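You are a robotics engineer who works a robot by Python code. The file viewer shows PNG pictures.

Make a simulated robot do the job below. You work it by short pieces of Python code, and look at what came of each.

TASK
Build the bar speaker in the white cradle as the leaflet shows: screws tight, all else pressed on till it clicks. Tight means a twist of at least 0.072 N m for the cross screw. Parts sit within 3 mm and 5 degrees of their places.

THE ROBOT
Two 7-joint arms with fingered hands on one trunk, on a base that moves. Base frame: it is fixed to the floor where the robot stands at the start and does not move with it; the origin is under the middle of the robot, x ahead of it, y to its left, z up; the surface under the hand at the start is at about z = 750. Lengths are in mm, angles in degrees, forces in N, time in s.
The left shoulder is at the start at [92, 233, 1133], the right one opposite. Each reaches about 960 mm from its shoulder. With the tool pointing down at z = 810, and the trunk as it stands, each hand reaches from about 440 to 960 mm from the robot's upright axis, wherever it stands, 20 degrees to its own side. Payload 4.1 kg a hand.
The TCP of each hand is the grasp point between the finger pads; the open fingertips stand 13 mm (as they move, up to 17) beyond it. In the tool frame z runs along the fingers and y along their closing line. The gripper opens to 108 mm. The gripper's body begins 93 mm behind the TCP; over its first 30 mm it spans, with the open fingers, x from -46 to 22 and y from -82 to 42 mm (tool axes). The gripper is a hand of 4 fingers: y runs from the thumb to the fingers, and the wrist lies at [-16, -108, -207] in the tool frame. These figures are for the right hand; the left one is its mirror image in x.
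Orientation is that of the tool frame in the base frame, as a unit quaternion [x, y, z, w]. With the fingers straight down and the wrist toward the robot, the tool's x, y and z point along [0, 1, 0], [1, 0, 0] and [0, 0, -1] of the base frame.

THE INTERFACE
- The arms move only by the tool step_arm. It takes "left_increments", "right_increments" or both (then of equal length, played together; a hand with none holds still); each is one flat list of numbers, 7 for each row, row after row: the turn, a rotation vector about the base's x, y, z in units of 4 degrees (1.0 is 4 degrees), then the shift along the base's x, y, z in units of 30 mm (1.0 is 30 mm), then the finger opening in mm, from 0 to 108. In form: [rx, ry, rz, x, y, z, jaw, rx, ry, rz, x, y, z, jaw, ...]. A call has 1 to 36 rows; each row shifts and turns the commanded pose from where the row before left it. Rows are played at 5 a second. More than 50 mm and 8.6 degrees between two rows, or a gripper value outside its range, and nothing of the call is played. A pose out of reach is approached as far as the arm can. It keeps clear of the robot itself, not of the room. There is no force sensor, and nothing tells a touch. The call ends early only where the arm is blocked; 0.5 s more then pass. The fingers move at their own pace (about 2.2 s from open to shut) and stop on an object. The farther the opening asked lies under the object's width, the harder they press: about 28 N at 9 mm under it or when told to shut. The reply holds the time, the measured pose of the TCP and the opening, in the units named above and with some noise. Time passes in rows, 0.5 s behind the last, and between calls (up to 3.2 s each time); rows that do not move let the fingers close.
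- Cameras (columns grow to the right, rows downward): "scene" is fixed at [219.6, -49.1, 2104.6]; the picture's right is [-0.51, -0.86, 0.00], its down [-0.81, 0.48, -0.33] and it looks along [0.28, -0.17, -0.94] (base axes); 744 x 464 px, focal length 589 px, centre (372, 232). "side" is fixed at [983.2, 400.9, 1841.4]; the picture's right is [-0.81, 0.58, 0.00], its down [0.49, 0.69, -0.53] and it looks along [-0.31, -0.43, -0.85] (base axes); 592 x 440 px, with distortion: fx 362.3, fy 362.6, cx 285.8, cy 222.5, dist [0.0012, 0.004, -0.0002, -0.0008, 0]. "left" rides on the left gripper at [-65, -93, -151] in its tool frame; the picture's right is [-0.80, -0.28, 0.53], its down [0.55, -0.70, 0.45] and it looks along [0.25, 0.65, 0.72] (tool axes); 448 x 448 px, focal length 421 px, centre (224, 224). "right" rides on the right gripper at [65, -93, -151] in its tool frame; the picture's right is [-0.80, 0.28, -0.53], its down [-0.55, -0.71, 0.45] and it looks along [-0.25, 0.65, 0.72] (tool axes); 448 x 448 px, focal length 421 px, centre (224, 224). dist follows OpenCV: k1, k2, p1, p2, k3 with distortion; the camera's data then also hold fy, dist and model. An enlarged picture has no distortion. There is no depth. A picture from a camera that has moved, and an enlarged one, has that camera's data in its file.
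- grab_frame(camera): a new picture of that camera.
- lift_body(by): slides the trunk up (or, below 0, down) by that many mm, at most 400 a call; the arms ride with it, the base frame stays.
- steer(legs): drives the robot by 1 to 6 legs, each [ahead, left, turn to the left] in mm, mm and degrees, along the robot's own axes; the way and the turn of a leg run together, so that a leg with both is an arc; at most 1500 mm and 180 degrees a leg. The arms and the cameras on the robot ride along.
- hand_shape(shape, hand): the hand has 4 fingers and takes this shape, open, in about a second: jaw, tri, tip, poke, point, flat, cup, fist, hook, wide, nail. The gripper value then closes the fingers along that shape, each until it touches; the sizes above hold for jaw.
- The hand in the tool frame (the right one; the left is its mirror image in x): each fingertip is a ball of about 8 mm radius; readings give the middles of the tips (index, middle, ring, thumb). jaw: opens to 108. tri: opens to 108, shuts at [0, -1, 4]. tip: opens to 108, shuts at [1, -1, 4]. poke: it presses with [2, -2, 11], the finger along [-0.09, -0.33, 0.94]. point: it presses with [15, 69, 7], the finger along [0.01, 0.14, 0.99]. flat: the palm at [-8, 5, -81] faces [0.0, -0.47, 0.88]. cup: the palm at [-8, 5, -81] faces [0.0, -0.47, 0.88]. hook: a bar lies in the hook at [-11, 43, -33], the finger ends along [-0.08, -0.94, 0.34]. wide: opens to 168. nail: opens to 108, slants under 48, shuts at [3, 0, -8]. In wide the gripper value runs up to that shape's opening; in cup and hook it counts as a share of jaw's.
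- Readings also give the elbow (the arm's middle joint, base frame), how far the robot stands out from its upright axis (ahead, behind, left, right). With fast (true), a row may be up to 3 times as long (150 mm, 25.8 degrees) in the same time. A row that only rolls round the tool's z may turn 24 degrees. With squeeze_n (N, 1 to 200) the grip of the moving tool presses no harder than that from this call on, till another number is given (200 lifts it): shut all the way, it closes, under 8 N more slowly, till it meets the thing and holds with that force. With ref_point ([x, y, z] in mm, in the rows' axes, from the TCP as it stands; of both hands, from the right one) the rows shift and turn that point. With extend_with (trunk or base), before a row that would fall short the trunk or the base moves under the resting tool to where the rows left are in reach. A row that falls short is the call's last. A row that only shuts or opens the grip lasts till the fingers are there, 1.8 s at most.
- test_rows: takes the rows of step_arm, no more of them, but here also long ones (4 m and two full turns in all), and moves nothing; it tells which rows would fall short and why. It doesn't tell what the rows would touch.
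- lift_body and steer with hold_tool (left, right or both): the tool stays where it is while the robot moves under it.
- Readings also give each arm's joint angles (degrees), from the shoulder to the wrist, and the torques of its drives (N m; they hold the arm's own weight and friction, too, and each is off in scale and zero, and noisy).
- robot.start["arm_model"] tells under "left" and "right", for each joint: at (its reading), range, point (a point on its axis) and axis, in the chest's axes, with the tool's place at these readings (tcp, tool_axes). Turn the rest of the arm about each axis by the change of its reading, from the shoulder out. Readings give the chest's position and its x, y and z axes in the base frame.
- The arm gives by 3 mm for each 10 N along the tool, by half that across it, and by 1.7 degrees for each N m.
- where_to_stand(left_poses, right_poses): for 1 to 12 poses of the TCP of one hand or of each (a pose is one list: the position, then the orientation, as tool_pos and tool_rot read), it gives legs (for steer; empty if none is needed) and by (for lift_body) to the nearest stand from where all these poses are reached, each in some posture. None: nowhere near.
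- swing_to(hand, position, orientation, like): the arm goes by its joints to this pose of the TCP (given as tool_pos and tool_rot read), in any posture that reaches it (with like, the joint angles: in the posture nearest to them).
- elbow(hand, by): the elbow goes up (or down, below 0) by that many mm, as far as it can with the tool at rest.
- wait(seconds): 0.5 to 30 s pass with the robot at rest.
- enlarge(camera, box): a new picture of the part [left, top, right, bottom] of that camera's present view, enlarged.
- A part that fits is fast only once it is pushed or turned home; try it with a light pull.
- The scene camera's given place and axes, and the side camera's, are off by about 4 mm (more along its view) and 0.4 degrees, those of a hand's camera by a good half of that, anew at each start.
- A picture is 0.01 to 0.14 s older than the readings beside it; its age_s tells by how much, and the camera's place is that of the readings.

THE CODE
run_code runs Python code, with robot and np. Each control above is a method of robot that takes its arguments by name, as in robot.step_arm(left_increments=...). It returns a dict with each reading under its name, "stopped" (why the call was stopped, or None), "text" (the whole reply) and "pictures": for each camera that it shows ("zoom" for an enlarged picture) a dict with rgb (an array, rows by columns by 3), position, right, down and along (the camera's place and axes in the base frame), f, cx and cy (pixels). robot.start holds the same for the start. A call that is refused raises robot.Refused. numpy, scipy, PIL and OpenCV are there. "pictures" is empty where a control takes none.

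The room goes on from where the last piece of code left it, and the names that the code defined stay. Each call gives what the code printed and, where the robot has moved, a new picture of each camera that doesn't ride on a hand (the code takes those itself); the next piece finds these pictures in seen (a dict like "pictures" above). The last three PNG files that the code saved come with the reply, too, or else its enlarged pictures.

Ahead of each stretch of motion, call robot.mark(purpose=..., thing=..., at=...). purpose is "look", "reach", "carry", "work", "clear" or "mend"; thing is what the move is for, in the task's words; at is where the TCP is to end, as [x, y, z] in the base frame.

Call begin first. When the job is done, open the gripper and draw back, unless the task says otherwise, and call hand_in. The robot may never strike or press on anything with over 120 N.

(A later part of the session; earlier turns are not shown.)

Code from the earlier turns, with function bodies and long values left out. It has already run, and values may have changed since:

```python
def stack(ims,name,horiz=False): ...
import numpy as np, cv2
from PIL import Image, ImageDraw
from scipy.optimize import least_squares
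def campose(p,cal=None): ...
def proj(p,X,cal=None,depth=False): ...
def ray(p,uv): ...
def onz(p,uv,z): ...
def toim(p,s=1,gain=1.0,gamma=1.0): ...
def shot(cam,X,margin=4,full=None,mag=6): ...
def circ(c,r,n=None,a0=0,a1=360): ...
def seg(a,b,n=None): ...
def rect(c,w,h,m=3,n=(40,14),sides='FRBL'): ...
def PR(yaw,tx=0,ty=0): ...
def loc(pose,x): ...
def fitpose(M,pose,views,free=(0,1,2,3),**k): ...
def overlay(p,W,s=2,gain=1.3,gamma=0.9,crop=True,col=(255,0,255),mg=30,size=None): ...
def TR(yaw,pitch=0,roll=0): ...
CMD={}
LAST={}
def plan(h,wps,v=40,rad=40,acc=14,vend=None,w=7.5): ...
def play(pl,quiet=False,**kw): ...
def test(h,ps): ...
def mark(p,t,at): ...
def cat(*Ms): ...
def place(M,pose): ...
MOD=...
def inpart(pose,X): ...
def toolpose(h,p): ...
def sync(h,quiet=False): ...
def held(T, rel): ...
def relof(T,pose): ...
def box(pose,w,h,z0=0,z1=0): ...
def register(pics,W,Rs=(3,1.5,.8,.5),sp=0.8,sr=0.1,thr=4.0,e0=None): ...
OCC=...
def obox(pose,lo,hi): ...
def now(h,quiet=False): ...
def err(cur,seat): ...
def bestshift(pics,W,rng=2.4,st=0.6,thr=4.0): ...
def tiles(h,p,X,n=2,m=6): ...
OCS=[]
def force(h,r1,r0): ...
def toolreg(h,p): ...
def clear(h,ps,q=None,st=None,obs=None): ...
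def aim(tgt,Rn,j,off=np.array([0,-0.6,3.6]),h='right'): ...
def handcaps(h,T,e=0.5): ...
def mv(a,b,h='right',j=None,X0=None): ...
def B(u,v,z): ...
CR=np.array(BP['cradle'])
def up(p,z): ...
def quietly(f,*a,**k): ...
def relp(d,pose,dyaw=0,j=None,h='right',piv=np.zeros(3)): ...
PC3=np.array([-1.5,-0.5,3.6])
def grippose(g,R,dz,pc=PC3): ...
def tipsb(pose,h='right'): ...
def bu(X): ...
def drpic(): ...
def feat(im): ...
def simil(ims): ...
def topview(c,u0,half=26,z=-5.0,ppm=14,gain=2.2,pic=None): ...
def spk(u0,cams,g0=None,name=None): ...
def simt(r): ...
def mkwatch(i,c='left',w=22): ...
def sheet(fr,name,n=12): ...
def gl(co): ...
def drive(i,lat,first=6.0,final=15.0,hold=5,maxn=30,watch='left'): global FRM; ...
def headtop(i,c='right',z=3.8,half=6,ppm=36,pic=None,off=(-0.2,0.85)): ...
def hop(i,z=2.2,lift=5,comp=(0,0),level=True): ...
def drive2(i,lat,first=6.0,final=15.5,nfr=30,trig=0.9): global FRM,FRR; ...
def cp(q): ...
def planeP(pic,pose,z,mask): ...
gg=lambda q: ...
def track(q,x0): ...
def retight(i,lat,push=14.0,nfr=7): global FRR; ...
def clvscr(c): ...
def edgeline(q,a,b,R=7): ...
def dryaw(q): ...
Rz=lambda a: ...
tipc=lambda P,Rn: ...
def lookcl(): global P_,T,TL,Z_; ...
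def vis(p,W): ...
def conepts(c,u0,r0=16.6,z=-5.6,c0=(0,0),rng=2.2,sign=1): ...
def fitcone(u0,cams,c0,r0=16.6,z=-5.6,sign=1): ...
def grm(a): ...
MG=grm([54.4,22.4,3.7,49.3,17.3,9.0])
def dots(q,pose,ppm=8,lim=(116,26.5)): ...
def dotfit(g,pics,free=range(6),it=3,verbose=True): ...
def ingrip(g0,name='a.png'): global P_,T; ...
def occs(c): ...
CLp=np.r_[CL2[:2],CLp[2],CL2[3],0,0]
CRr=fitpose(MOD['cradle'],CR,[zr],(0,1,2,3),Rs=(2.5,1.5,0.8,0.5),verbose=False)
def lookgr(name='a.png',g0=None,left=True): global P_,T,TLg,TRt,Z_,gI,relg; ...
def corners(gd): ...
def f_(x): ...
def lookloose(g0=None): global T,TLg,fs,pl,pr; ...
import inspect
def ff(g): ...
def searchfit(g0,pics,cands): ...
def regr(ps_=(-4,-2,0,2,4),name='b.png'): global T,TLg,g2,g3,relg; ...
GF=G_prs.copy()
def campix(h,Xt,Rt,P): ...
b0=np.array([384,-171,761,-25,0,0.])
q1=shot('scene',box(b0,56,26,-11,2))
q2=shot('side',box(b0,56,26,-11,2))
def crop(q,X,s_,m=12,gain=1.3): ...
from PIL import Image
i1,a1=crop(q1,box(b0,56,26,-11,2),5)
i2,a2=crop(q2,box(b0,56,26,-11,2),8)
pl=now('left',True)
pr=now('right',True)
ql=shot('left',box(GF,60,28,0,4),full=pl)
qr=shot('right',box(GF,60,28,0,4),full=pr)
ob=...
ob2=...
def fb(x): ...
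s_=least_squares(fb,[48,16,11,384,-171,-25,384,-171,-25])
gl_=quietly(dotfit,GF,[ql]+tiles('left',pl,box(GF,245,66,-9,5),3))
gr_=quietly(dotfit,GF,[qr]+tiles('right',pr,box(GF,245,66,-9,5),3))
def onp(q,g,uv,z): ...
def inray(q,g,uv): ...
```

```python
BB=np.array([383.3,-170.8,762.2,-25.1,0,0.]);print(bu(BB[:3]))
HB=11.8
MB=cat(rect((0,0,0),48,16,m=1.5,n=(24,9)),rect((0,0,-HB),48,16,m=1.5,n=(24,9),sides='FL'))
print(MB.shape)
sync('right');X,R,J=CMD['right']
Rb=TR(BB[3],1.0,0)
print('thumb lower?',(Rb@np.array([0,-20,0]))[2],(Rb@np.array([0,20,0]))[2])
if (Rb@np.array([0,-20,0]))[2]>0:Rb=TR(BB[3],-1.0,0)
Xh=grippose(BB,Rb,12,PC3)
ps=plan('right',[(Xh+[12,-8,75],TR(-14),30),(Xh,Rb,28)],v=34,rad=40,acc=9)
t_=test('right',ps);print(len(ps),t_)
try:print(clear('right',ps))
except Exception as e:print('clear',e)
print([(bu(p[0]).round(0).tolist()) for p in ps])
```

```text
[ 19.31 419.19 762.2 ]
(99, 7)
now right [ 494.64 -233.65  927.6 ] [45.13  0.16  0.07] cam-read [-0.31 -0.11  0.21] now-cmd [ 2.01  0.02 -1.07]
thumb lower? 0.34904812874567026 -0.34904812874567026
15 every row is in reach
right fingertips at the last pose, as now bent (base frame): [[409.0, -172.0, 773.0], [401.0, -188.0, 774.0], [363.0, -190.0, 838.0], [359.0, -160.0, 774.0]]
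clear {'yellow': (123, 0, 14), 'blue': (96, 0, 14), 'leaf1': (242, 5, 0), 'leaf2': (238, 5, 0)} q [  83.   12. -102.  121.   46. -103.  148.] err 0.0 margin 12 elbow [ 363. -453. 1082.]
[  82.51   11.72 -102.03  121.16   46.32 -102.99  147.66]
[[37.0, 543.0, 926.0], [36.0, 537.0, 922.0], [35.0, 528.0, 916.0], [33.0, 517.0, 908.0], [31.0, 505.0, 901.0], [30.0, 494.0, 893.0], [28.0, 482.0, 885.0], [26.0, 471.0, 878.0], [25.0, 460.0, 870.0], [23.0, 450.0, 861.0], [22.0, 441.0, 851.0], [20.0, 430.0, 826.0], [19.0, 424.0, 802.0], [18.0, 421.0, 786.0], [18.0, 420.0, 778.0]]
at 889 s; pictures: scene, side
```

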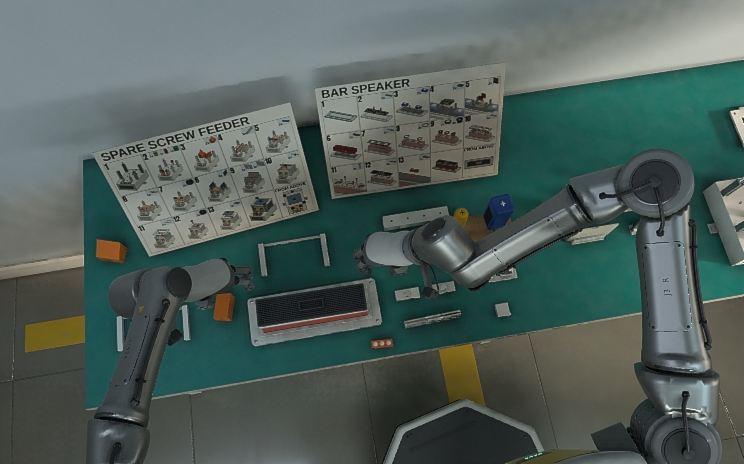

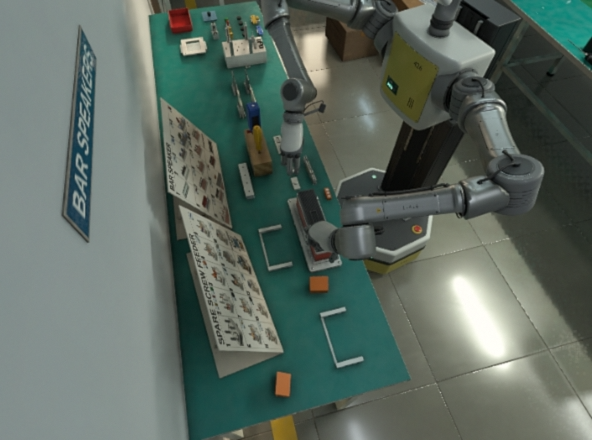

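```python
mark('reach','button bar',ps[-1][0])
r=play({'right':ps})
p=now('right',True);T=toolpose('right',p)
q=shot('right',box(BB,70,50,-12,14),full=p)
overlay(q,place(MB,BB),s=2,crop=False,gain=1.3).save('a.png');toim(p,2,1.4).save('b.png')
```

```text
right t 892.8 pos [ 383.  -168.7  776.8] ypr [-25.48  -1.27  -0.13] err [-1.33  0.93 -1.01] w 27.5
   tips [[8.6, 22.6, 4.9], [-9.7, 21.8, 4.3], [-27.3, -7.7, -60.2], [-1.1, -23.2, 2.8]] q [89.3, 10.7, -106.2, 121.7, 50.3, -97.7, 152.9] chest 1134.8
at 893 s; pictures: scene, side, a.png, b.png
```

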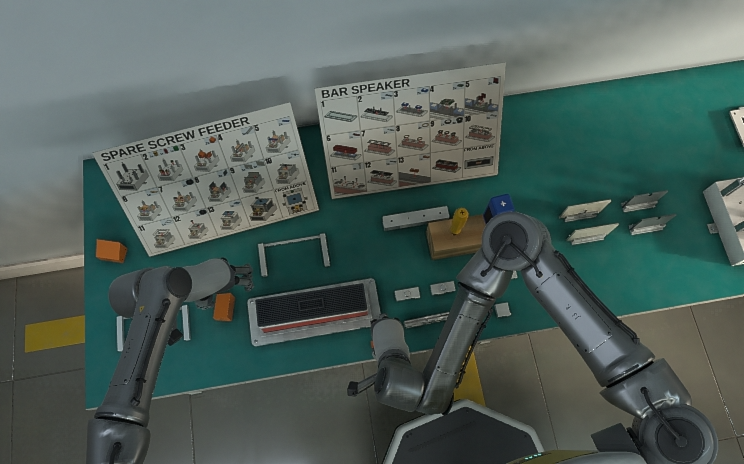

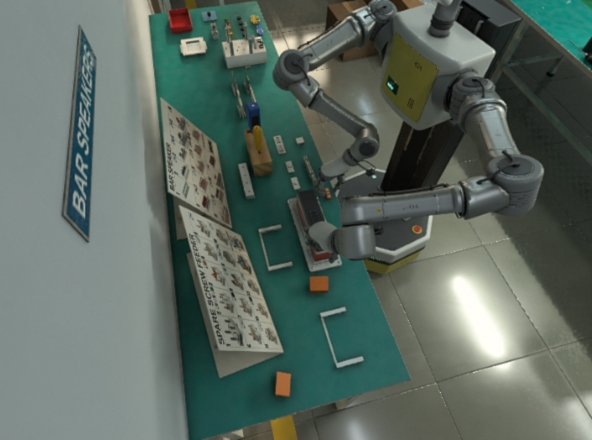

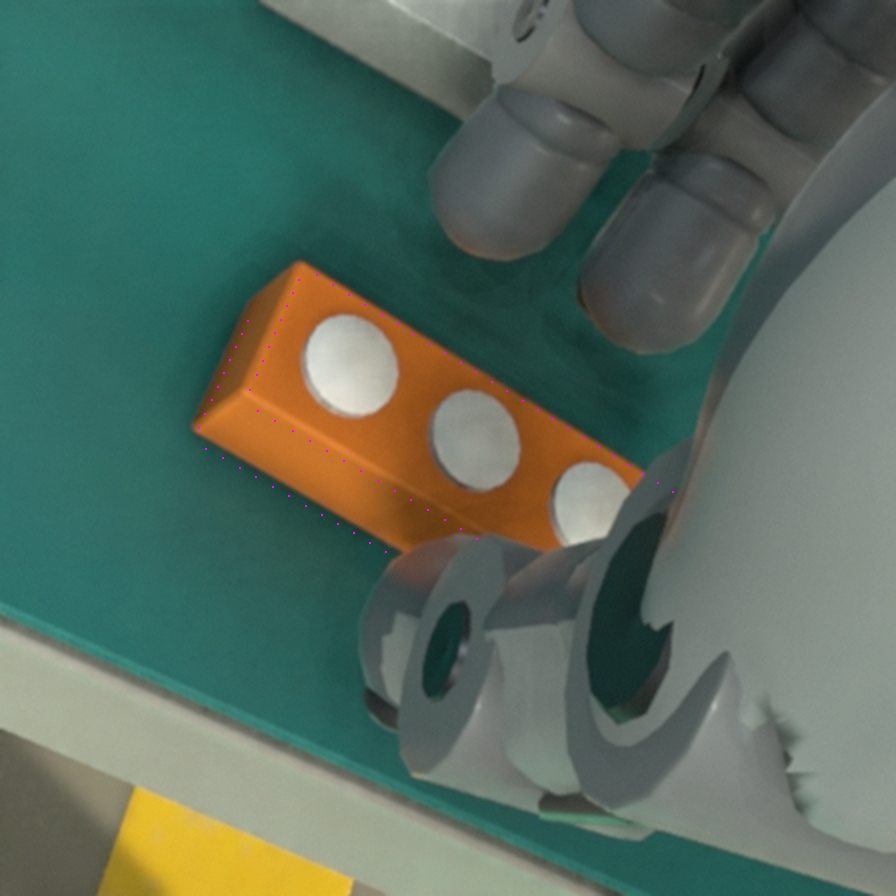

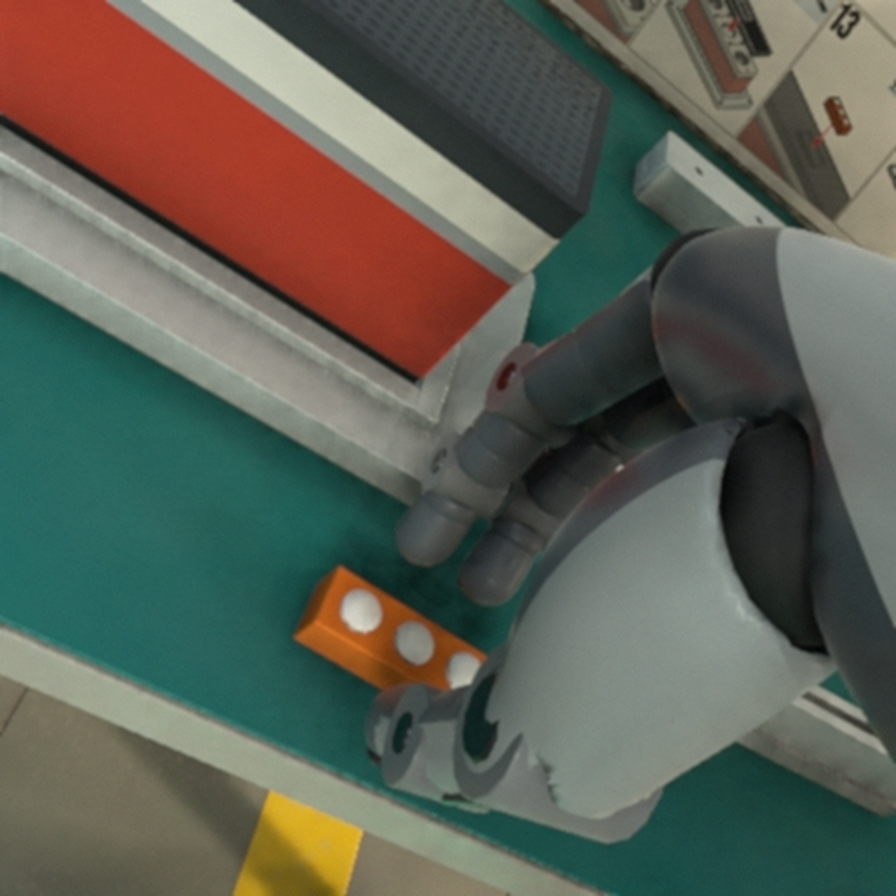

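```python
def mkbar(H_,hb,rb=5.05,pit=15.1):
    return cat(rect((0,0,-0.15),47.8,15.8,m=1.5,n=(24,9),sides='B'),rect((0,0,-H_+0.15),47.8,15.8,m=1.5,n=(24,9),sides='FL'),rect((0,0,-0.15),47.7,15.7,m=1.5,n=(24,9),sides='FL'),
      seg((-23.85,7.85,-1),(-23.85,7.85,-H_+1),8),*[circ((k*pit,0,hb),rb,20,-70,110) for k in(-1,0,1)])
def whitec(q):
    im=q['rgb'].astype(np.float32);m=((im.min(2)/(im.max(2)+1))>0.72)&(im.mean(2)>105)
    n,lb,stt,ce=cv2.connectedComponentsWithStats(m.astype(np.uint8));return [(ce[i]+0.5,stt[i,4]) for i in range(1,n) if stt[i,4]>300]
print(whitec(q))
o3=[((300,259),(-1,1,0)),((244,390),(-1,-1,0)),((192,428),(-1,-1,-1)),((248,303),(-1,1,-1))]
def line_res(q,g,uv,A,B_):
    a,b=proj(q,loc(g,np.array([A,B_])));n=np.array([b[1]-a[1],a[0]-b[0]]);n/=np.linalg.norm(n);return (np.array(uv)/2-a)@n
def fb2(x):
    g=np.array([x[0],x[1],x[2],x[3],0,0]);Hh=x[4];r=[(proj(q,loc(g,[np.array(P)*[23.85,7.85,Hh]]))[0]-np.array(uv)/2) for uv,P in o3]
    r.append([line_res(q,g,(644,471),(-24,7.85,-.15),(24,7.85,-.15)),line_res(q,g,(402,552),(-24,-7.85,-Hh),(24,-7.85,-Hh)),line_res(q,g,(478,532),(-24,-7.85,-.15),(24,-7.85,-.15))])
    for uv,k in(((350.5,365),-1),((475,440.5),0)):r.append(proj(q,loc(g,[[k*15.1,0,x[5]]]))[0]-np.array(uv)/2)
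    return np.concatenate(r)
s_=least_squares(fb2,[*BB[:4],11.8,1]);print(s_.x.round(2),s_.fun.round(1),'bottom z',s_.x[2]-s_.x[4])
gB=np.r_[s_.x[:4],0,0];print(tipsb(gB,'right').round(1))
```

```text
[(array([214.58,   5.74]), np.int32(367)), (array([174.94, 183.17]), np.int32(1797)), (array([293.93, 251.82]), np.int32(1058)), (array([120.77, 390.33]), np.int32(11545)), (array([436.24, 403.01]), np.int32(715))]
[ 385.   -171.12  760.59  -25.38   12.1     0.84] [ 0.5  0.4 -0.7  0.1 -0.7  0.6  0.7 -0.4  0.3 -0.1 -0.8  0.   0.  -0.1 -0.2] bottom z 748.4815571509778
[[ -9.9  20.6  11.9]
 [  8.4  19.7  12.5]
 [ 25.9 -11.1  76.4]
 [ -0.3 -25.3  13.1]]
at 893 s; pictures: none, as the robot has not moved
```

```python
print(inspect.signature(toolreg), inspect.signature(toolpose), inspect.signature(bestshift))
Xb=np.vstack([box(CR,305,115,-16,0),box(GF,245,66,-9,5)])
Xv=loc(CR,np.array([[a,b,c] for a in(40,152) for b in(-58,30) for c in(-16,74)]))
zr=tiles('right',p,Xv,3);pics=zr+[p]
OCS[:]=handcaps('right',T,1);OCC[:]=[obox(CLp,(-121,-31,-62),(121,31,8))];Wr=place(MOD['cradle'],CRr)
e=register(pics,Wr,e0=bestshift(pics,Wr,rng=3.6,st=0.6),Rs=(1.0,0.6,0.4),sp=3,sr=0.1)
OCC[:]=[];gd_=dotfit(GF,zr);print('grille seen (adj)',err(gd_,GF))
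for q_ in pics:q_.pop('adj',None)
gd2=dotfit(GF,zr);print('grille seen (raw)',err(gd2,GF),gd2[:3]-GF[:3])
OCS[:]=[]
overlay(shot('right',Xv,full=p),Wr,s=2,crop=False,gain=1.3).save('a.png')
sd=shot('side',box(BB,80,70,-12,30));sc=shot('scene',box(BB,80,70,-12,30));stack([toim(sc,1.3,1.3),toim(sd,2,1.3)],'b.png',True)
pl=now('left',True);print(proj(pl,BB[None,:3]))
```

```text
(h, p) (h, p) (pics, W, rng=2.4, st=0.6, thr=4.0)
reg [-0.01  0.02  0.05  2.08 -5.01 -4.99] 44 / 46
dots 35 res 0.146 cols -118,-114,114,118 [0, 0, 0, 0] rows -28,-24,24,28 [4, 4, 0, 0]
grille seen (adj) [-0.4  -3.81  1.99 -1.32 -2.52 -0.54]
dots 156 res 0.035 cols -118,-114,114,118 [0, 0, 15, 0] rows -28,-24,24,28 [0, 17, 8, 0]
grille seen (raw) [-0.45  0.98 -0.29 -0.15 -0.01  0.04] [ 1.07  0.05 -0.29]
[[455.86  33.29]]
at 893 s; pictures: a.png
```

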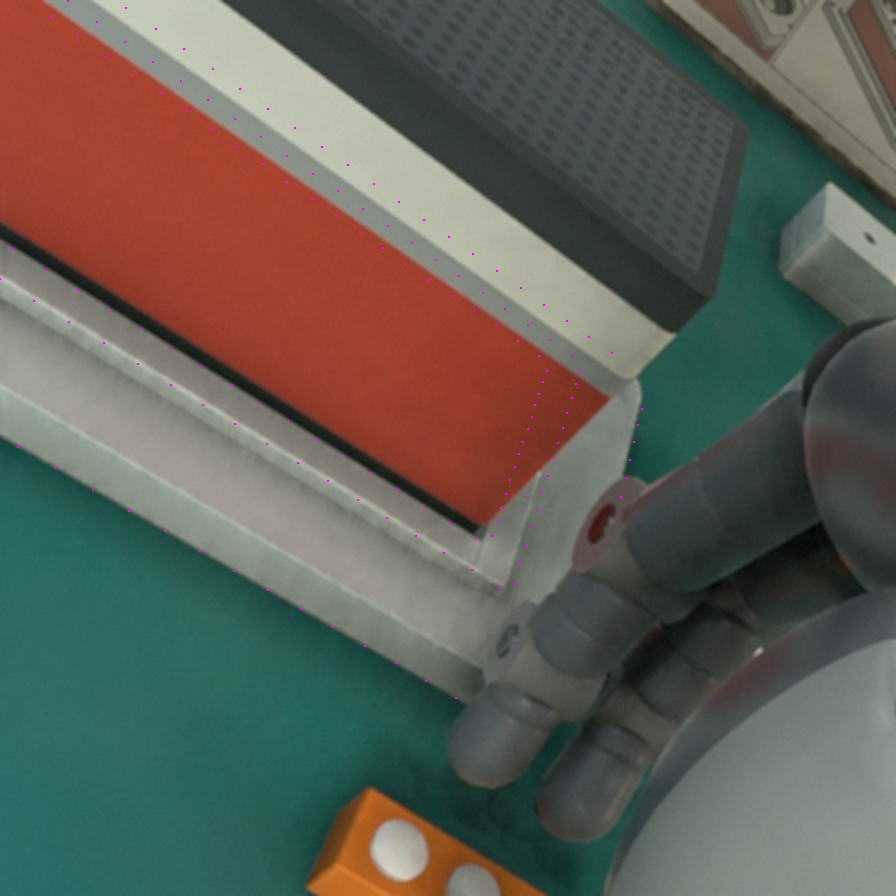

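```python
def fb3(y):return fb2(np.r_[y[0],y[1],750.1+y[3],y[2],y[3],y[4]])
s_=least_squares(fb3,[384,-171,-25.3,12,1]);print(s_.x.round(2),s_.fun.round(1))
gB=np.array([s_.x[0],s_.x[1],750.1+s_.x[3],s_.x[2],0,0]);HB=s_.x[3];print(tipsb(gB,'right').round(1))
MB=mkbar(HB,s_.x[4])
X,R,J=CMD['right']
Rb=TR(gB[3],-1.2,0)
w=aim(loc(gB,[0,0,-HB+9.7]),Rb,24.5,off=np.array([-0.8,-0.9,3.7]),h='right')
ps=plan('right',[(X+(w[0]-X)*[1,1,0.35],w[1],26),w],v=5,rad=3,acc=3);t_=test('right',ps);print(len(ps),t_,w[0]-X)
if 'every row is in reach' in str(t_):
    mark('reach','button bar',ps[-1][0]);r0=LAST.copy();r=play({'right':ps});print('F',force('right',r,r0))
    p=now('right',True);T=toolpose('right',p);print(tipsb(gB,'right').round(1))
    q=shot('right',box(gB,70,50,-12,14),full=p);overlay(q,place(MB,gB),s=2,crop=False,gain=1.3).save('a.png')
```

```text
[ 384.43 -170.38  -25.35   11.91    0.74] [ 0.5 -0.  -1.   0.3 -0.8  0.7  0.8 -0.9 -0.1 -0.  -0.6 -0.   0.2  0.3  0.3]
[[ -9.5  21.4  10.5]
 [  8.8  20.5  11.1]
 [ 26.3 -10.3  75. ]
 [  0.1 -24.5  11.7]]
4 every row is in reach
right fingertips at the last pose, as now bent (base frame): [[409.0, -172.0, 760.0], [401.0, -189.0, 761.0], [365.0, -191.0, 824.0], [364.0, -162.0, 761.0]] [  1.89  -1.04 -13.44]
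right t 893.9 pos [ 385.1 -170.5  764.2] ypr [-25.42  -1.18  -0.07] err [-1.12  0.16 -0.17] w 24.8
   tips [[9.1, 20.4, 5.0], [-9.7, 19.9, 3.6], [-27.3, -7.7, -60.2], [-0.8, -20.8, 2.8]] q [88.2, 10.4, -107.4, 120.4, 48.9, -96.9, 152.7] chest 1134.9
F [-0.42  0.6  -0.82]
[[ -9.1  21.6  -2.4]
 [  9.7  21.   -0.9]
 [ 27.1  -7.8  62.4]
 [  0.8 -19.7  -0.9]]
at 894 s; pictures: scene, side, a.png
```

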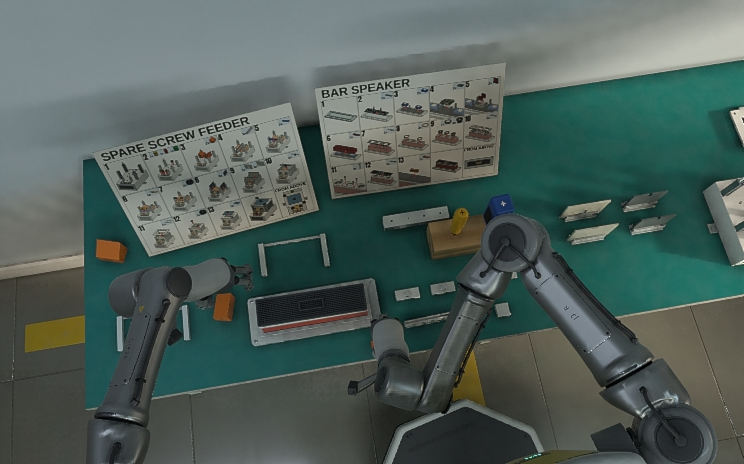

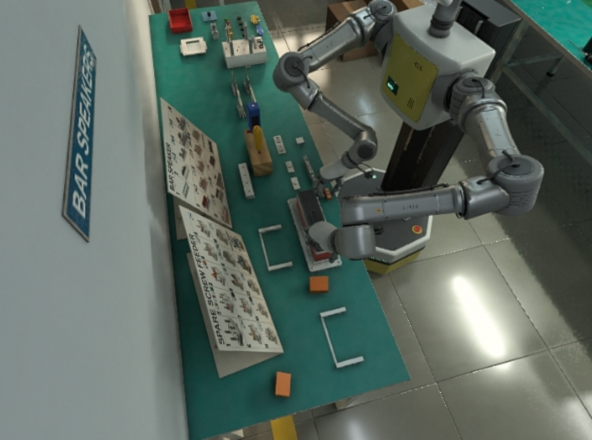

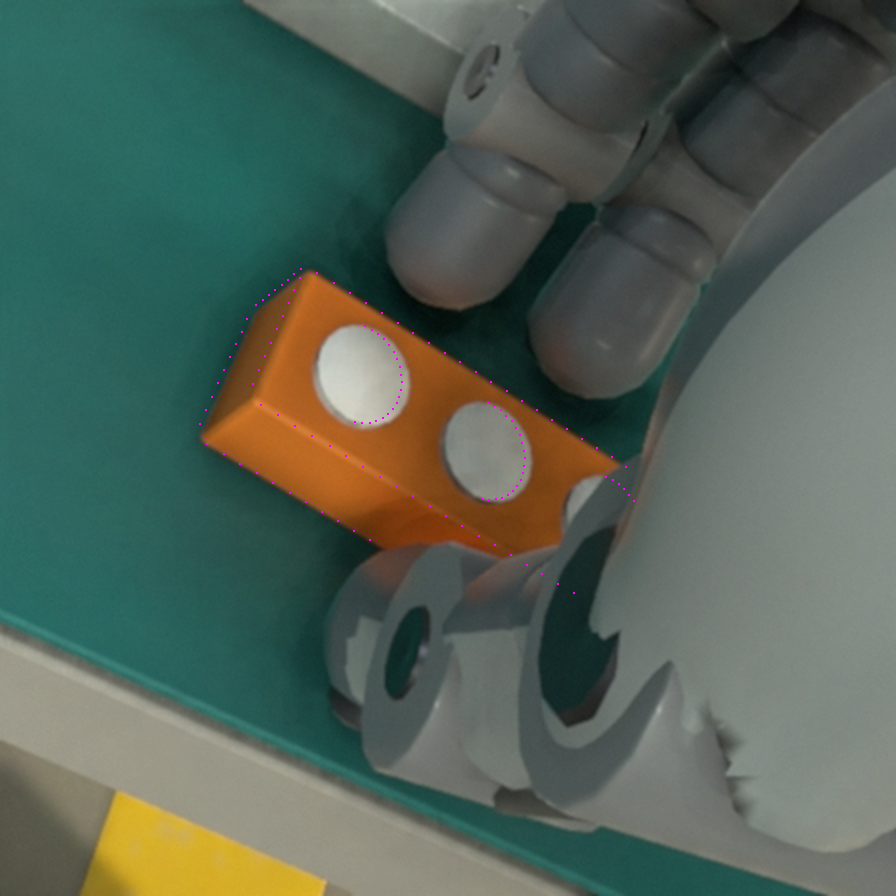

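```python
w=relp([0,-1.3,-2.0],gB,0,None,'right');X,R,J=CMD['right']
mark('reach','button bar',w[0])
r=play({'right':[((X+w[0])/2,R,J),w]});print('F',force('right',r,r0))
p=now('right',True);T=toolpose('right',p);print(tipsb(gB,'right').round(1))
```

```text
right t 894.6 pos [ 384.5 -170.4  763.8] ypr [-25.42  -1.08  -0.01] err [-0.55 -0.29  1.43] w 24.8
   tips [[9.1, 20.4, 5.0], [-9.7, 19.9, 3.6], [-27.3, -7.7, -60.2], [-0.9, -20.4, 3.0]] q [88.1, 10.4, -107.5, 120.5, 48.8, -97.0, 152.8] chest 1134.9
F [ 1.46 -0.23 -1.53]
[[ -9.   20.   -3.5]
 [  9.8  19.5  -2.1]
 [ 27.3  -9.3  61.2]
 [  0.9 -20.8  -2.3]]
at 895 s; pictures: scene, side
```

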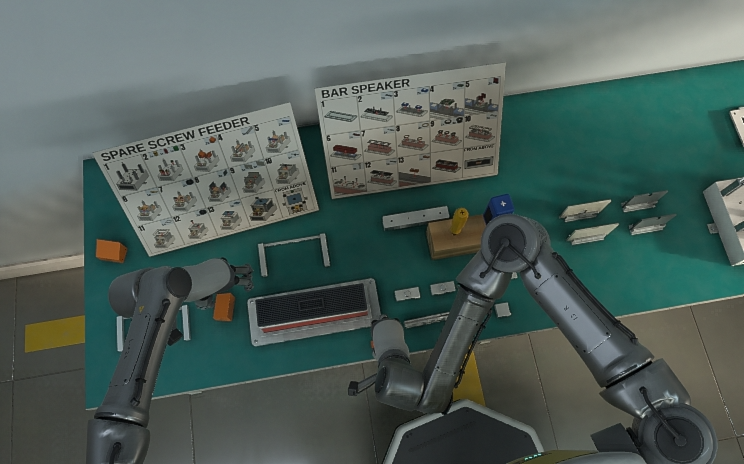

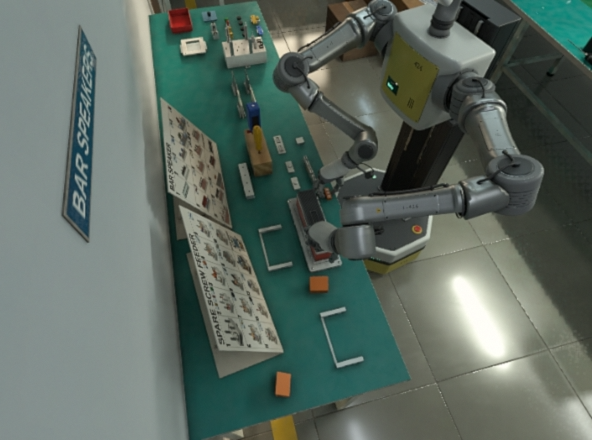

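```python
X,R,J=CMD['right']
r=play({'right':[(X,R,16),(X,R,8),(X,R,8),(X,R,8),(X,R,8),(X,R,8)]},squeeze_n=6)
def fitbar(g0,free=(0,1,3),name='a.png',Rs=(2,1,0.6,0.4),prior=None):
    global T,pB
    p=now('right',True);pB=p;T=toolpose('right',p);q=shot('right',box(g0,62,36,-14,4),full=p);OCS[:]=handcaps('right',T,1);OCC[:]=[]
    x=fitpose(MB,g0,[[q]],free,Rs=Rs,prior=prior,verbose=False);OCS[:]=[]
    print('moved',err(x,np.array(g0)).round(2),'tips',tipsb(x,'right')[[0,1,3]].round(1).tolist())
    if name:overlay(q,place(MB,x),s=2,crop=False,gain=1.3).save(name)
    return x
gB2=fitbar(gB)
```

```text
right t 896.2 pos [ 384.3 -170.8  763.3] ypr [-25.42  -1.08  -0.01] err [-0.75 -0.69  0.93] w 16.5
   tips [[9.3, 13.8, 3.8], [-9.8, 15.1, 3.3], [-26.3, -6.4, -70.1], [-0.3, -13.0, 2.9]] q [88.0, 10.3, -107.6, 120.5, 48.8, -97.0, 152.9] chest 1134.9
moved [0.15 0.69 0.   2.08 0.   0.  ] tips [[-8.6, 12.3, -1.4], [10.5, 12.9, -0.9], [0.0, -14.9, -1.0]]
at 896 s; pictures: scene, side, a.png
```

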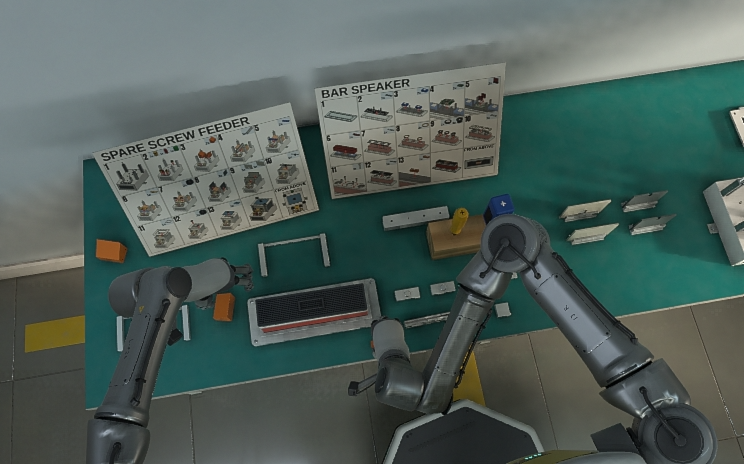

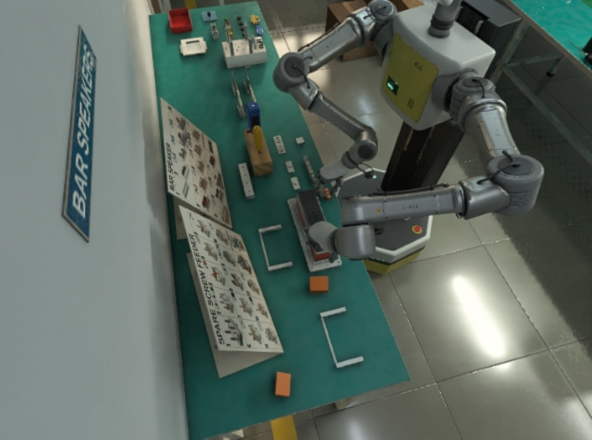

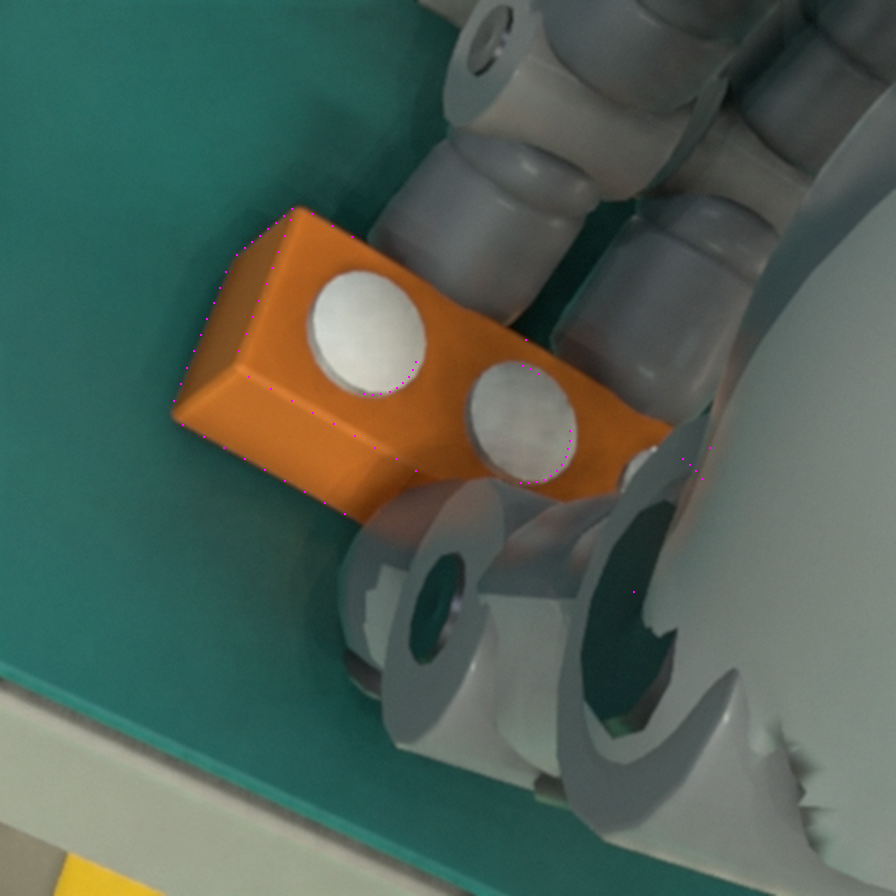

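```python
relb=relof(T,gB2);relb0=relb
X,R,J=CMD['right']
mark('carry','button bar',X+[0,0,10])
r=play({'right':[(X+[0,0,d],R,J) for d in(2.5,6.5,10)]})
p=now('right',True);T=toolpose('right',p)
gB3=fitbar(held(T,relb),free=(0,1,2,3,4,5),prior=(2,2,2,4,4,4));relb=relof(T,gB3);print(gB3)
```

```text
right t 897.1 pos [ 384.8 -170.1  772.3] ypr [-25.42  -1.08  -0.01] err [-0.25  0.01 -0.07] w 17.0
   tips [[9.3, 13.8, 3.8], [-9.8, 15.1, 3.3], [-27.4, -4.4, -71.2], [-0.1, -13.7, 2.1]] q [88.7, 10.8, -106.5, 121.4, 49.7, -97.7, 152.7] chest 1134.9
moved [-0.82 -1.35  2.92 -0.57 -2.93 -0.29] tips [[-7.9, 13.8, -3.6], [11.2, 14.5, -3.1], [0.7, -14.0, -3.9]]
[ 384.03 -169.83  773.04  -23.85   -2.93   -0.29]
at 897 s; pictures: scene, side, a.png
```

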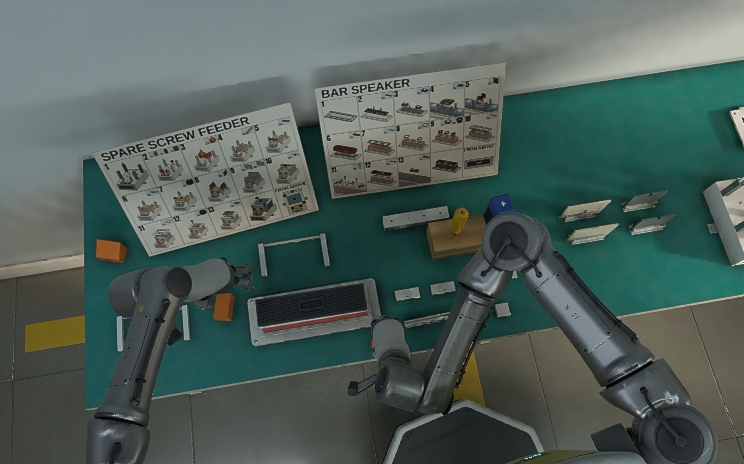

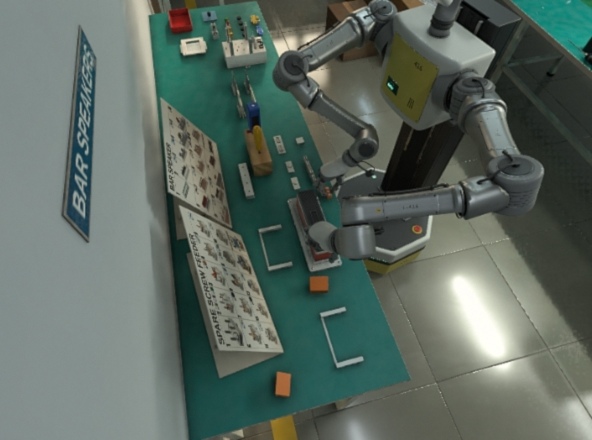

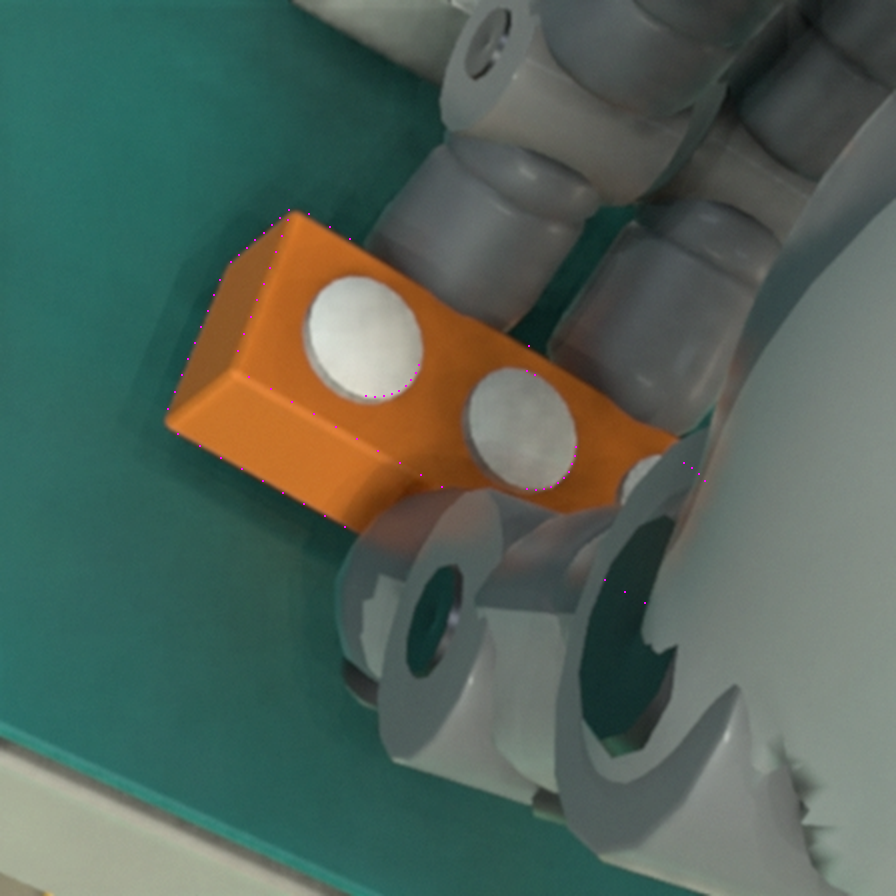

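```python
relb=relb0;gB3=held(T,relb)
tgt=up(GF,HB+3.8+6);tgt[4:]=0
wE=mv(gB3,tgt,'right',X0=T[0]);X,R,J=CMD['right']
def Bz(u,v,z):return np.array(B(u,v,z),float).ravel()
wps=[(Bz(14,424,852),R,J),(Bz(-40,462,880),wE[1],J),(wE[0]+[0,0,10],wE[1],J),wE]
ps=plan('right',wps,v=26,rad=35,acc=6);t_=test('right',ps);print(len(ps),t_,[(bu(p[0]).round(0).tolist()) for p in ps])
if 'every row is in reach' in str(t_):
    mark('carry','button bar',ps[-1][0]);r=play({'right':ps})
    pr=now('right',True);T=toolpose('right',pr);pl=now('left',True);gB4=held(T,relb)
    Xq=np.vstack([box(GF,64,36,0,4),box(gB4,52,20,-12,2)]);qr=shot('right',Xq,full=pr);ql=shot('left',Xq,full=pl)
    W_=np.vstack([place(MB,gB4),place(MG,GF)])
    stack([overlay(ql,W_,s=2,crop=False,gain=1.6),overlay(qr,W_,s=2,crop=False,gain=1.6)],'a.png',True)
```

```text
14 every row is in reach
right fingertips at the last pose, as now bent (base frame): [[542.0, -72.0, 859.0], [535.0, -89.0, 860.0], [509.0, -97.0, 934.0], [513.0, -69.0, 861.0]] [[18.0, 421.0, 778.0], [17.0, 421.0, 788.0], [16.0, 422.0, 804.0], [15.0, 423.0, 825.0], [7.0, 429.0, 847.0], [-8.0, 439.0, 863.0], [-26.0, 452.0, 872.0], [-46.0, 466.0, 877.0], [-66.0, 479.0, 878.0], [-86.0, 493.0, 876.0], [-103.0, 505.0, 874.0], [-116.0, 513.0, 873.0], [-123.0, 518.0, 868.0], [-123.0, 518.0, 863.0]]
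right t 900.2 pos [524.4 -73.6 863.7] ypr [-23.98  -1.21  -0.24] err [-2.49  0.94  0.93] w 17.0
   tips [[9.3, 13.8, 3.8], [-9.8, 15.1, 3.3], [-27.4, -4.4, -71.2], [-0.1, -13.7, 2.1]] q [98.1, 3.8, -94.6, 91.5, 60.7, -88.7, 127.4] chest 1131.9
at 900 s; pictures: scene, side, a.png
```

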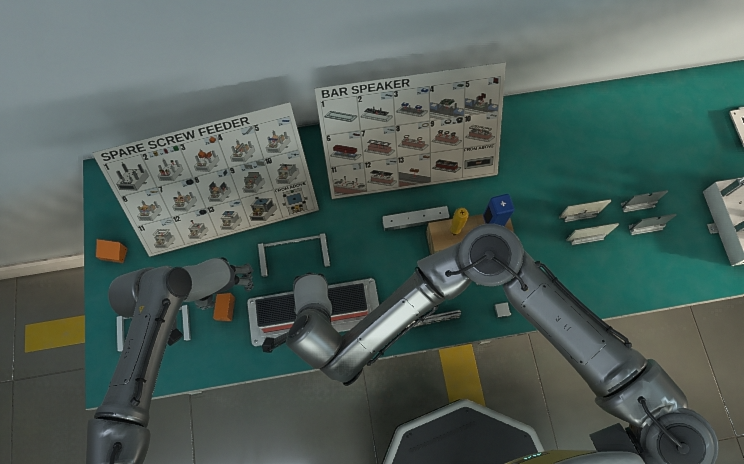

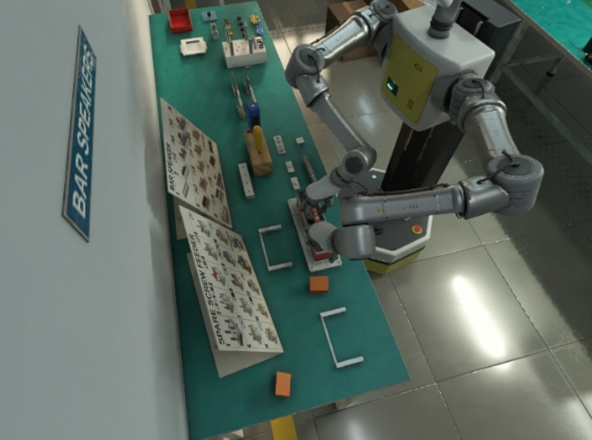

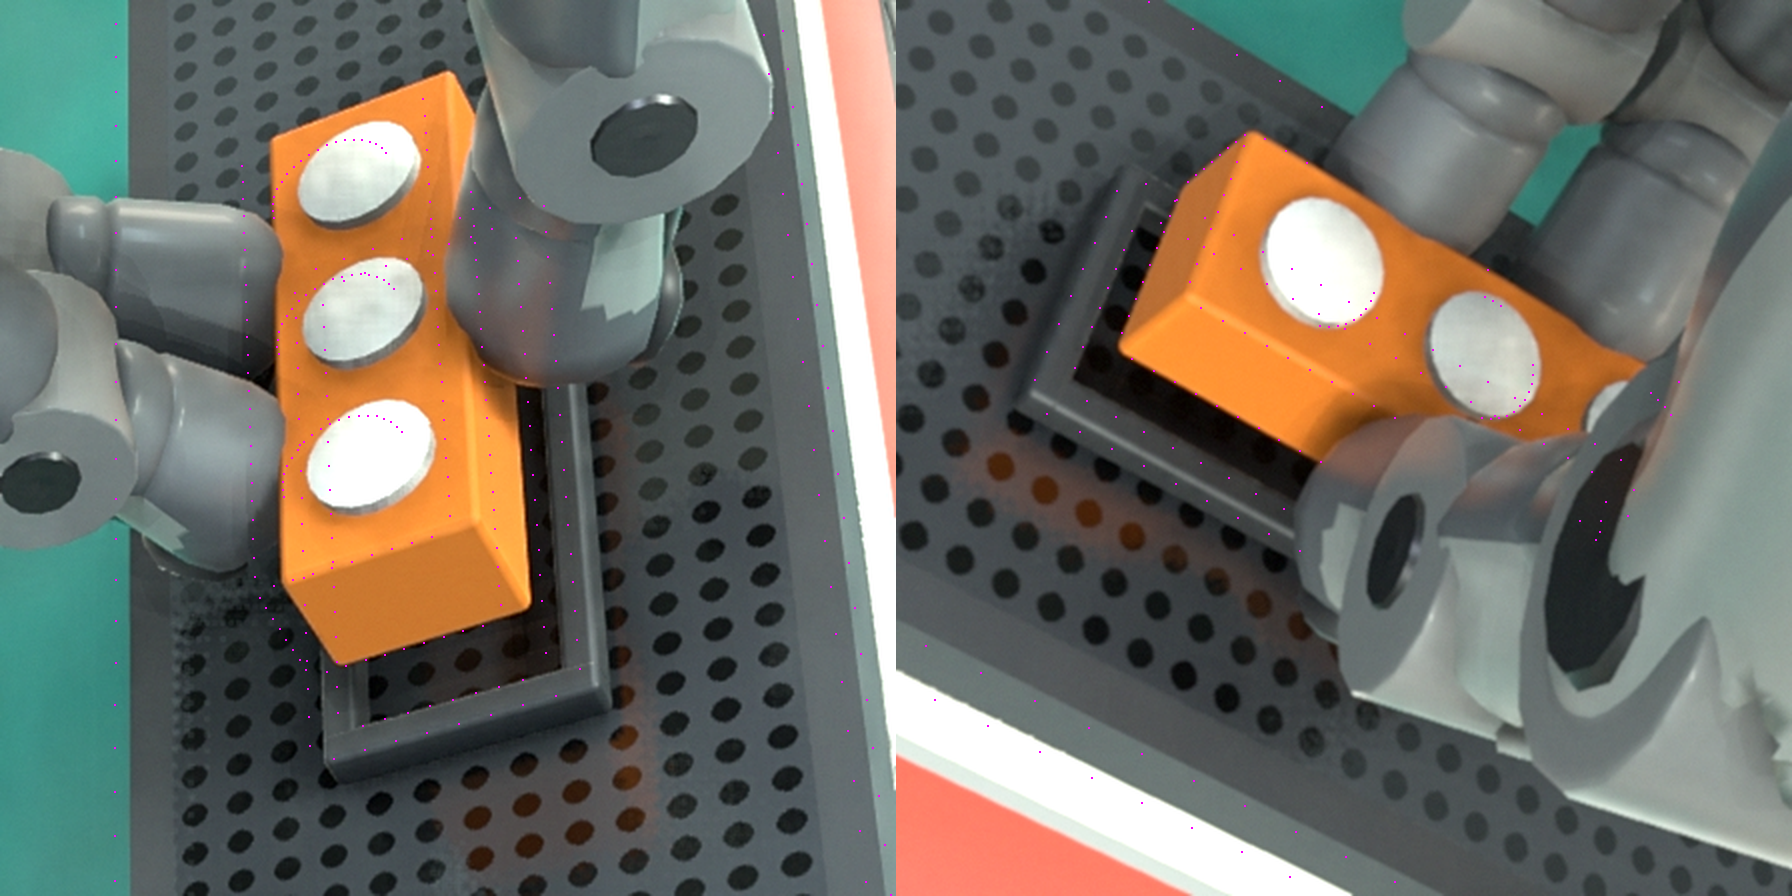

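```python
from scipy.ndimage import map_coordinates, gaussian_filter
import itertools
SZ=np.array([48,16,12.]);RHO=0.5
def orange(q):
    if '_or' not in q:
        im=q['rgb'].astype(np.float32);q['_or']=gaussian_filter(im[...,0]-im[...,2],0.6)
    return q['_or']
def silh(q,g,b,sz=None,zmin=-99):
    sz=SZ if sz is None else sz
    c=inpart(b,inpart(g,campose(q)[0]))+[0,0,sz[2]/2];hs=sz/2-RHO;P=[];N=[]
    for ax in range(3):
        a1,a2=[i for i in range(3) if i!=ax]
        for s1,s2 in itertools.product((-1,1),(-1,1)):
            if (s1*c[a1]>hs[a1])!=(s2*c[a2]>hs[a2]):
                for t in np.linspace(-1,1,[30,12,9][ax])*(hs[ax]-0.8):
                    p_=np.zeros(3);p_[ax]=t;p_[a1]=s1*hs[a1];p_[a2]=s2*hs[a2];e_=np.eye(3)[ax];n=np.cross(p_-c,e_);n/=np.linalg.norm(n)
                    if n[a1]*s1+n[a2]*s2<0:n=-n
                    P.append(p_/hs);N.append(n)
    return np.array(P),np.array(N)
def bpts(P,N,sz,off=0):return P*(sz/2-RHO)+N*(RHO+off)-[0,0,sz[2]/2]
def barmeas(q,g,b,Rr,sz):
    P,N=silh(q,g,b,sz);W=loc(g,loc(b,bpts(P,N,sz)));k=vis(q,W);P,N=P[k],N[k];O=orange(q);ts=np.linspace(-Rr-0.3,Rr+0.3,61);out=[]
    for p_,n in zip(P,N):
        A=proj(q,loc(g,loc(b,bpts(p_[None],n[None],sz)+ts[:,None]*n)));hh,ww=O.shape
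        if A.min()<2 or A[:,0].max()>ww-2 or A[:,1].max()>hh-2:continue
        pr_=map_coordinates(O,[A[:,1]-0.5,A[:,0]-0.5],order=1);d=-np.gradient(pr_);i=int(np.argmax(d[3:-3]))+3
        lo,hi=max(i-8,0),min(i+9,61)
        if pr_[lo]-pr_[hi-1]<25 or pr_[hi-1]>0.55*pr_[lo]:continue
        w_=np.clip(d[lo:hi]-0.4*d[i],0,None);t=(ts[lo:hi]*w_).sum()/w_.sum()
        uv=proj(q,loc(g,loc(b,bpts(p_[None],n[None],sz,t))))[0]
        ax=int(np.argmin(np.abs(n)));E=proj(q,loc(g,loc(b,bpts(p_[None],n[None],sz,t)+np.eye(3)[ax])))[0]-uv;nn=np.array([E[1],-E[0]]);out.append(np.r_[p_,n,uv,nn/np.linalg.norm(nn)])
    return np.array(out).reshape(-1,10)
def barfit(views,b,Rs=(2,1,0.5,0.4),size=False,free=range(6)):
    b=np.array(b,float);sz=SZ.copy();free=list(free)
    for Rr in Rs:
        M_=[barmeas(q,g,b,Rr,sz) for q,g in views]
        def f(x):
            bb=b.copy();bb[free]=x[:len(free)];s2=x[len(free):] if size else sz
            return np.concatenate([((proj(q,loc(g,loc(bb,bpts(m[:,:3],m[:,3:6],s2))))-m[:,6:8])*m[:,8:10]).sum(1)*np.linalg.norm(campose(q)[0]-g[:3])/q['f'] for (q,g),m in zip(views,M_) if len(m)])
        s2_=least_squares(f,np.r_[b[free],sz] if size else b[free],loss='cauchy',f_scale=max(0.06,Rr/6));b[free]=s2_.x[:len(free)]
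        if size:sz=s2_.x[len(free):]
    print('bar in frame',b.round(2),'size',sz.round(2),'n',[len(m) for m in M_],'res',np.median(np.abs(s2_.fun)).round(3));return b,sz,M_
GCL=gl_.copy();GCR=GF.copy()
def lookbar(b0_,size=False,name='a.png',Rs=(2,1,0.5,0.4),hand=True):
    global T,GCL,GCR,pl,pr,VW
    pr=now('right',True);T=toolpose('right',pr);pl=now('left',True)
    Xq=np.vstack([box(GF,64,36,0,4),loc(GF,box(b0_,52,20,-12,2))]);qr=shot('right',Xq,full=pr);ql=shot('left',Xq,full=pl)
    OCS[:]=handcaps('right',T,0.3) if hand else [];OCC[:]=[obox(np.r_[loc(GF,b0_[:3]),GF[3:]],(-26,-10,-12),(26,10,2))]
    GCL=dotfit(GCL,[ql]+tiles('left',pl,box(GF,245,66,-9,5),3));GCR=dotfit(GCR,[qr]+tiles('right',pr,box(GF,200,66,-9,5),3));OCC[:]=[]
    VW=[(ql,GCL),(qr,GCR)];b,sz,M_=barfit(VW,b0_,Rs=Rs,size=size);OCS[:]=[]
    ims=[]
    for (q,g),m in zip(VW,M_):
        im=toim(q,2,1.5);dr=ImageDraw.Draw(im);P,N=silh(q,g,b,sz)
        for uv in proj(q,loc(g,np.vstack([loc(b,bpts(P,N,sz)),rect((0,0,3.7),54.2,22.6,m=1,n=(20,8))[:,:3]])))*2:dr.ellipse([uv[0]-1,uv[1]-1,uv[0]+1,uv[1]+1],fill=(255,0,255))
        for uv in m[:,6:8]*2:dr.ellipse([uv[0]-1,uv[1]-1,uv[0]+1,uv[1]+1],fill=(0,255,0))
        ims.append(im)
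    if name:stack(ims,name,True)
    print('GCL',err(GCL,GF).round(2),'GCR',err(GCR,GF).round(2))
    print('bottom corners',loc(b,np.array([[-24,-8,-12],[-24,8,-12],[24,-8,-12],[24,8,-12.]])).round(2).tolist())
    print('tips in bar',inpart(b,inpart(GCR,np.array(LAST['right_fingertips'])@T[1].T+T[0]))[[0,1,3]].round(1).tolist())
    return b,sz
from PIL import ImageDraw
b_1,sz=lookbar(np.array([0,-1.5,22.5,0,0,0.]),size=True)
```

```text
dots 698 res 0.015 cols -118,-114,114,118 [0, 20, 0, 0] rows -28,-24,24,28 [0, 63, 53, 0]
dots 453 res 0.012 cols -118,-114,114,118 [0, 0, 0, 0] rows -28,-24,24,28 [0, 54, 32, 0]
Traceback (most recent call last):
  File "code583", line 63, in <module>
    b_1,sz=lookbar(np.array([0,-1.5,22.5,0,0,0.]),size=True)
           ~~~~~~~^^^^^^^^^^^^^^^^^^^^^^^^^^^^^^^^^^^^^^^^^^
  File "code583", line 50, in lookbar
    VW=[(ql,GCL),(qr,GCR)];b,sz,M_=barfit(VW,b0_,Rs=Rs,size=size);OCS[:]=[]
                                   ~~~~~~^^^^^^^^^^^^^^^^^^^^^^^^
  File "code583", line 40, in barfit
    s2_=least_squares(f,np.r_[b[free],sz] if size else b[free],loss='cauchy',f_scale=max(0.06,Rr/6));b[free]=s2_.x[:len(free)]
  File "code583", line 39, in f
    return np.concatenate([((proj(q,loc(g,loc(bb,bpts(m[:,:3],m[:,3:6],s2))))-m[:,6:8])*m[:,8:10]).sum(1)*np.linalg.norm(campose(q)[0]-g[:3])/q['f'] for (q,g),m in zip(views,M_) if len(m)])
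           ~~~~~~~~~~~~~~^^^^^^^^^^^^^^^^^^^^^^^^^^^^^^^^^^^^^^^^^^^^^^^^^^^^^^^^^^^^^^^^^^^^^^^^^^^^^^^^^^^^^^^^^^^^^^^^^^^^^^^^^^^^^^^^^^^^^^^^^^^^^^^^^^^^^^^^^^^^^^^^^^^^^^^^^^^^^^^^^^^^
ValueError: need at least one array to concatenate
at 900 s; pictures: 7043_zoom.png, 7044_zoom.png, 7045_zoom.png
```

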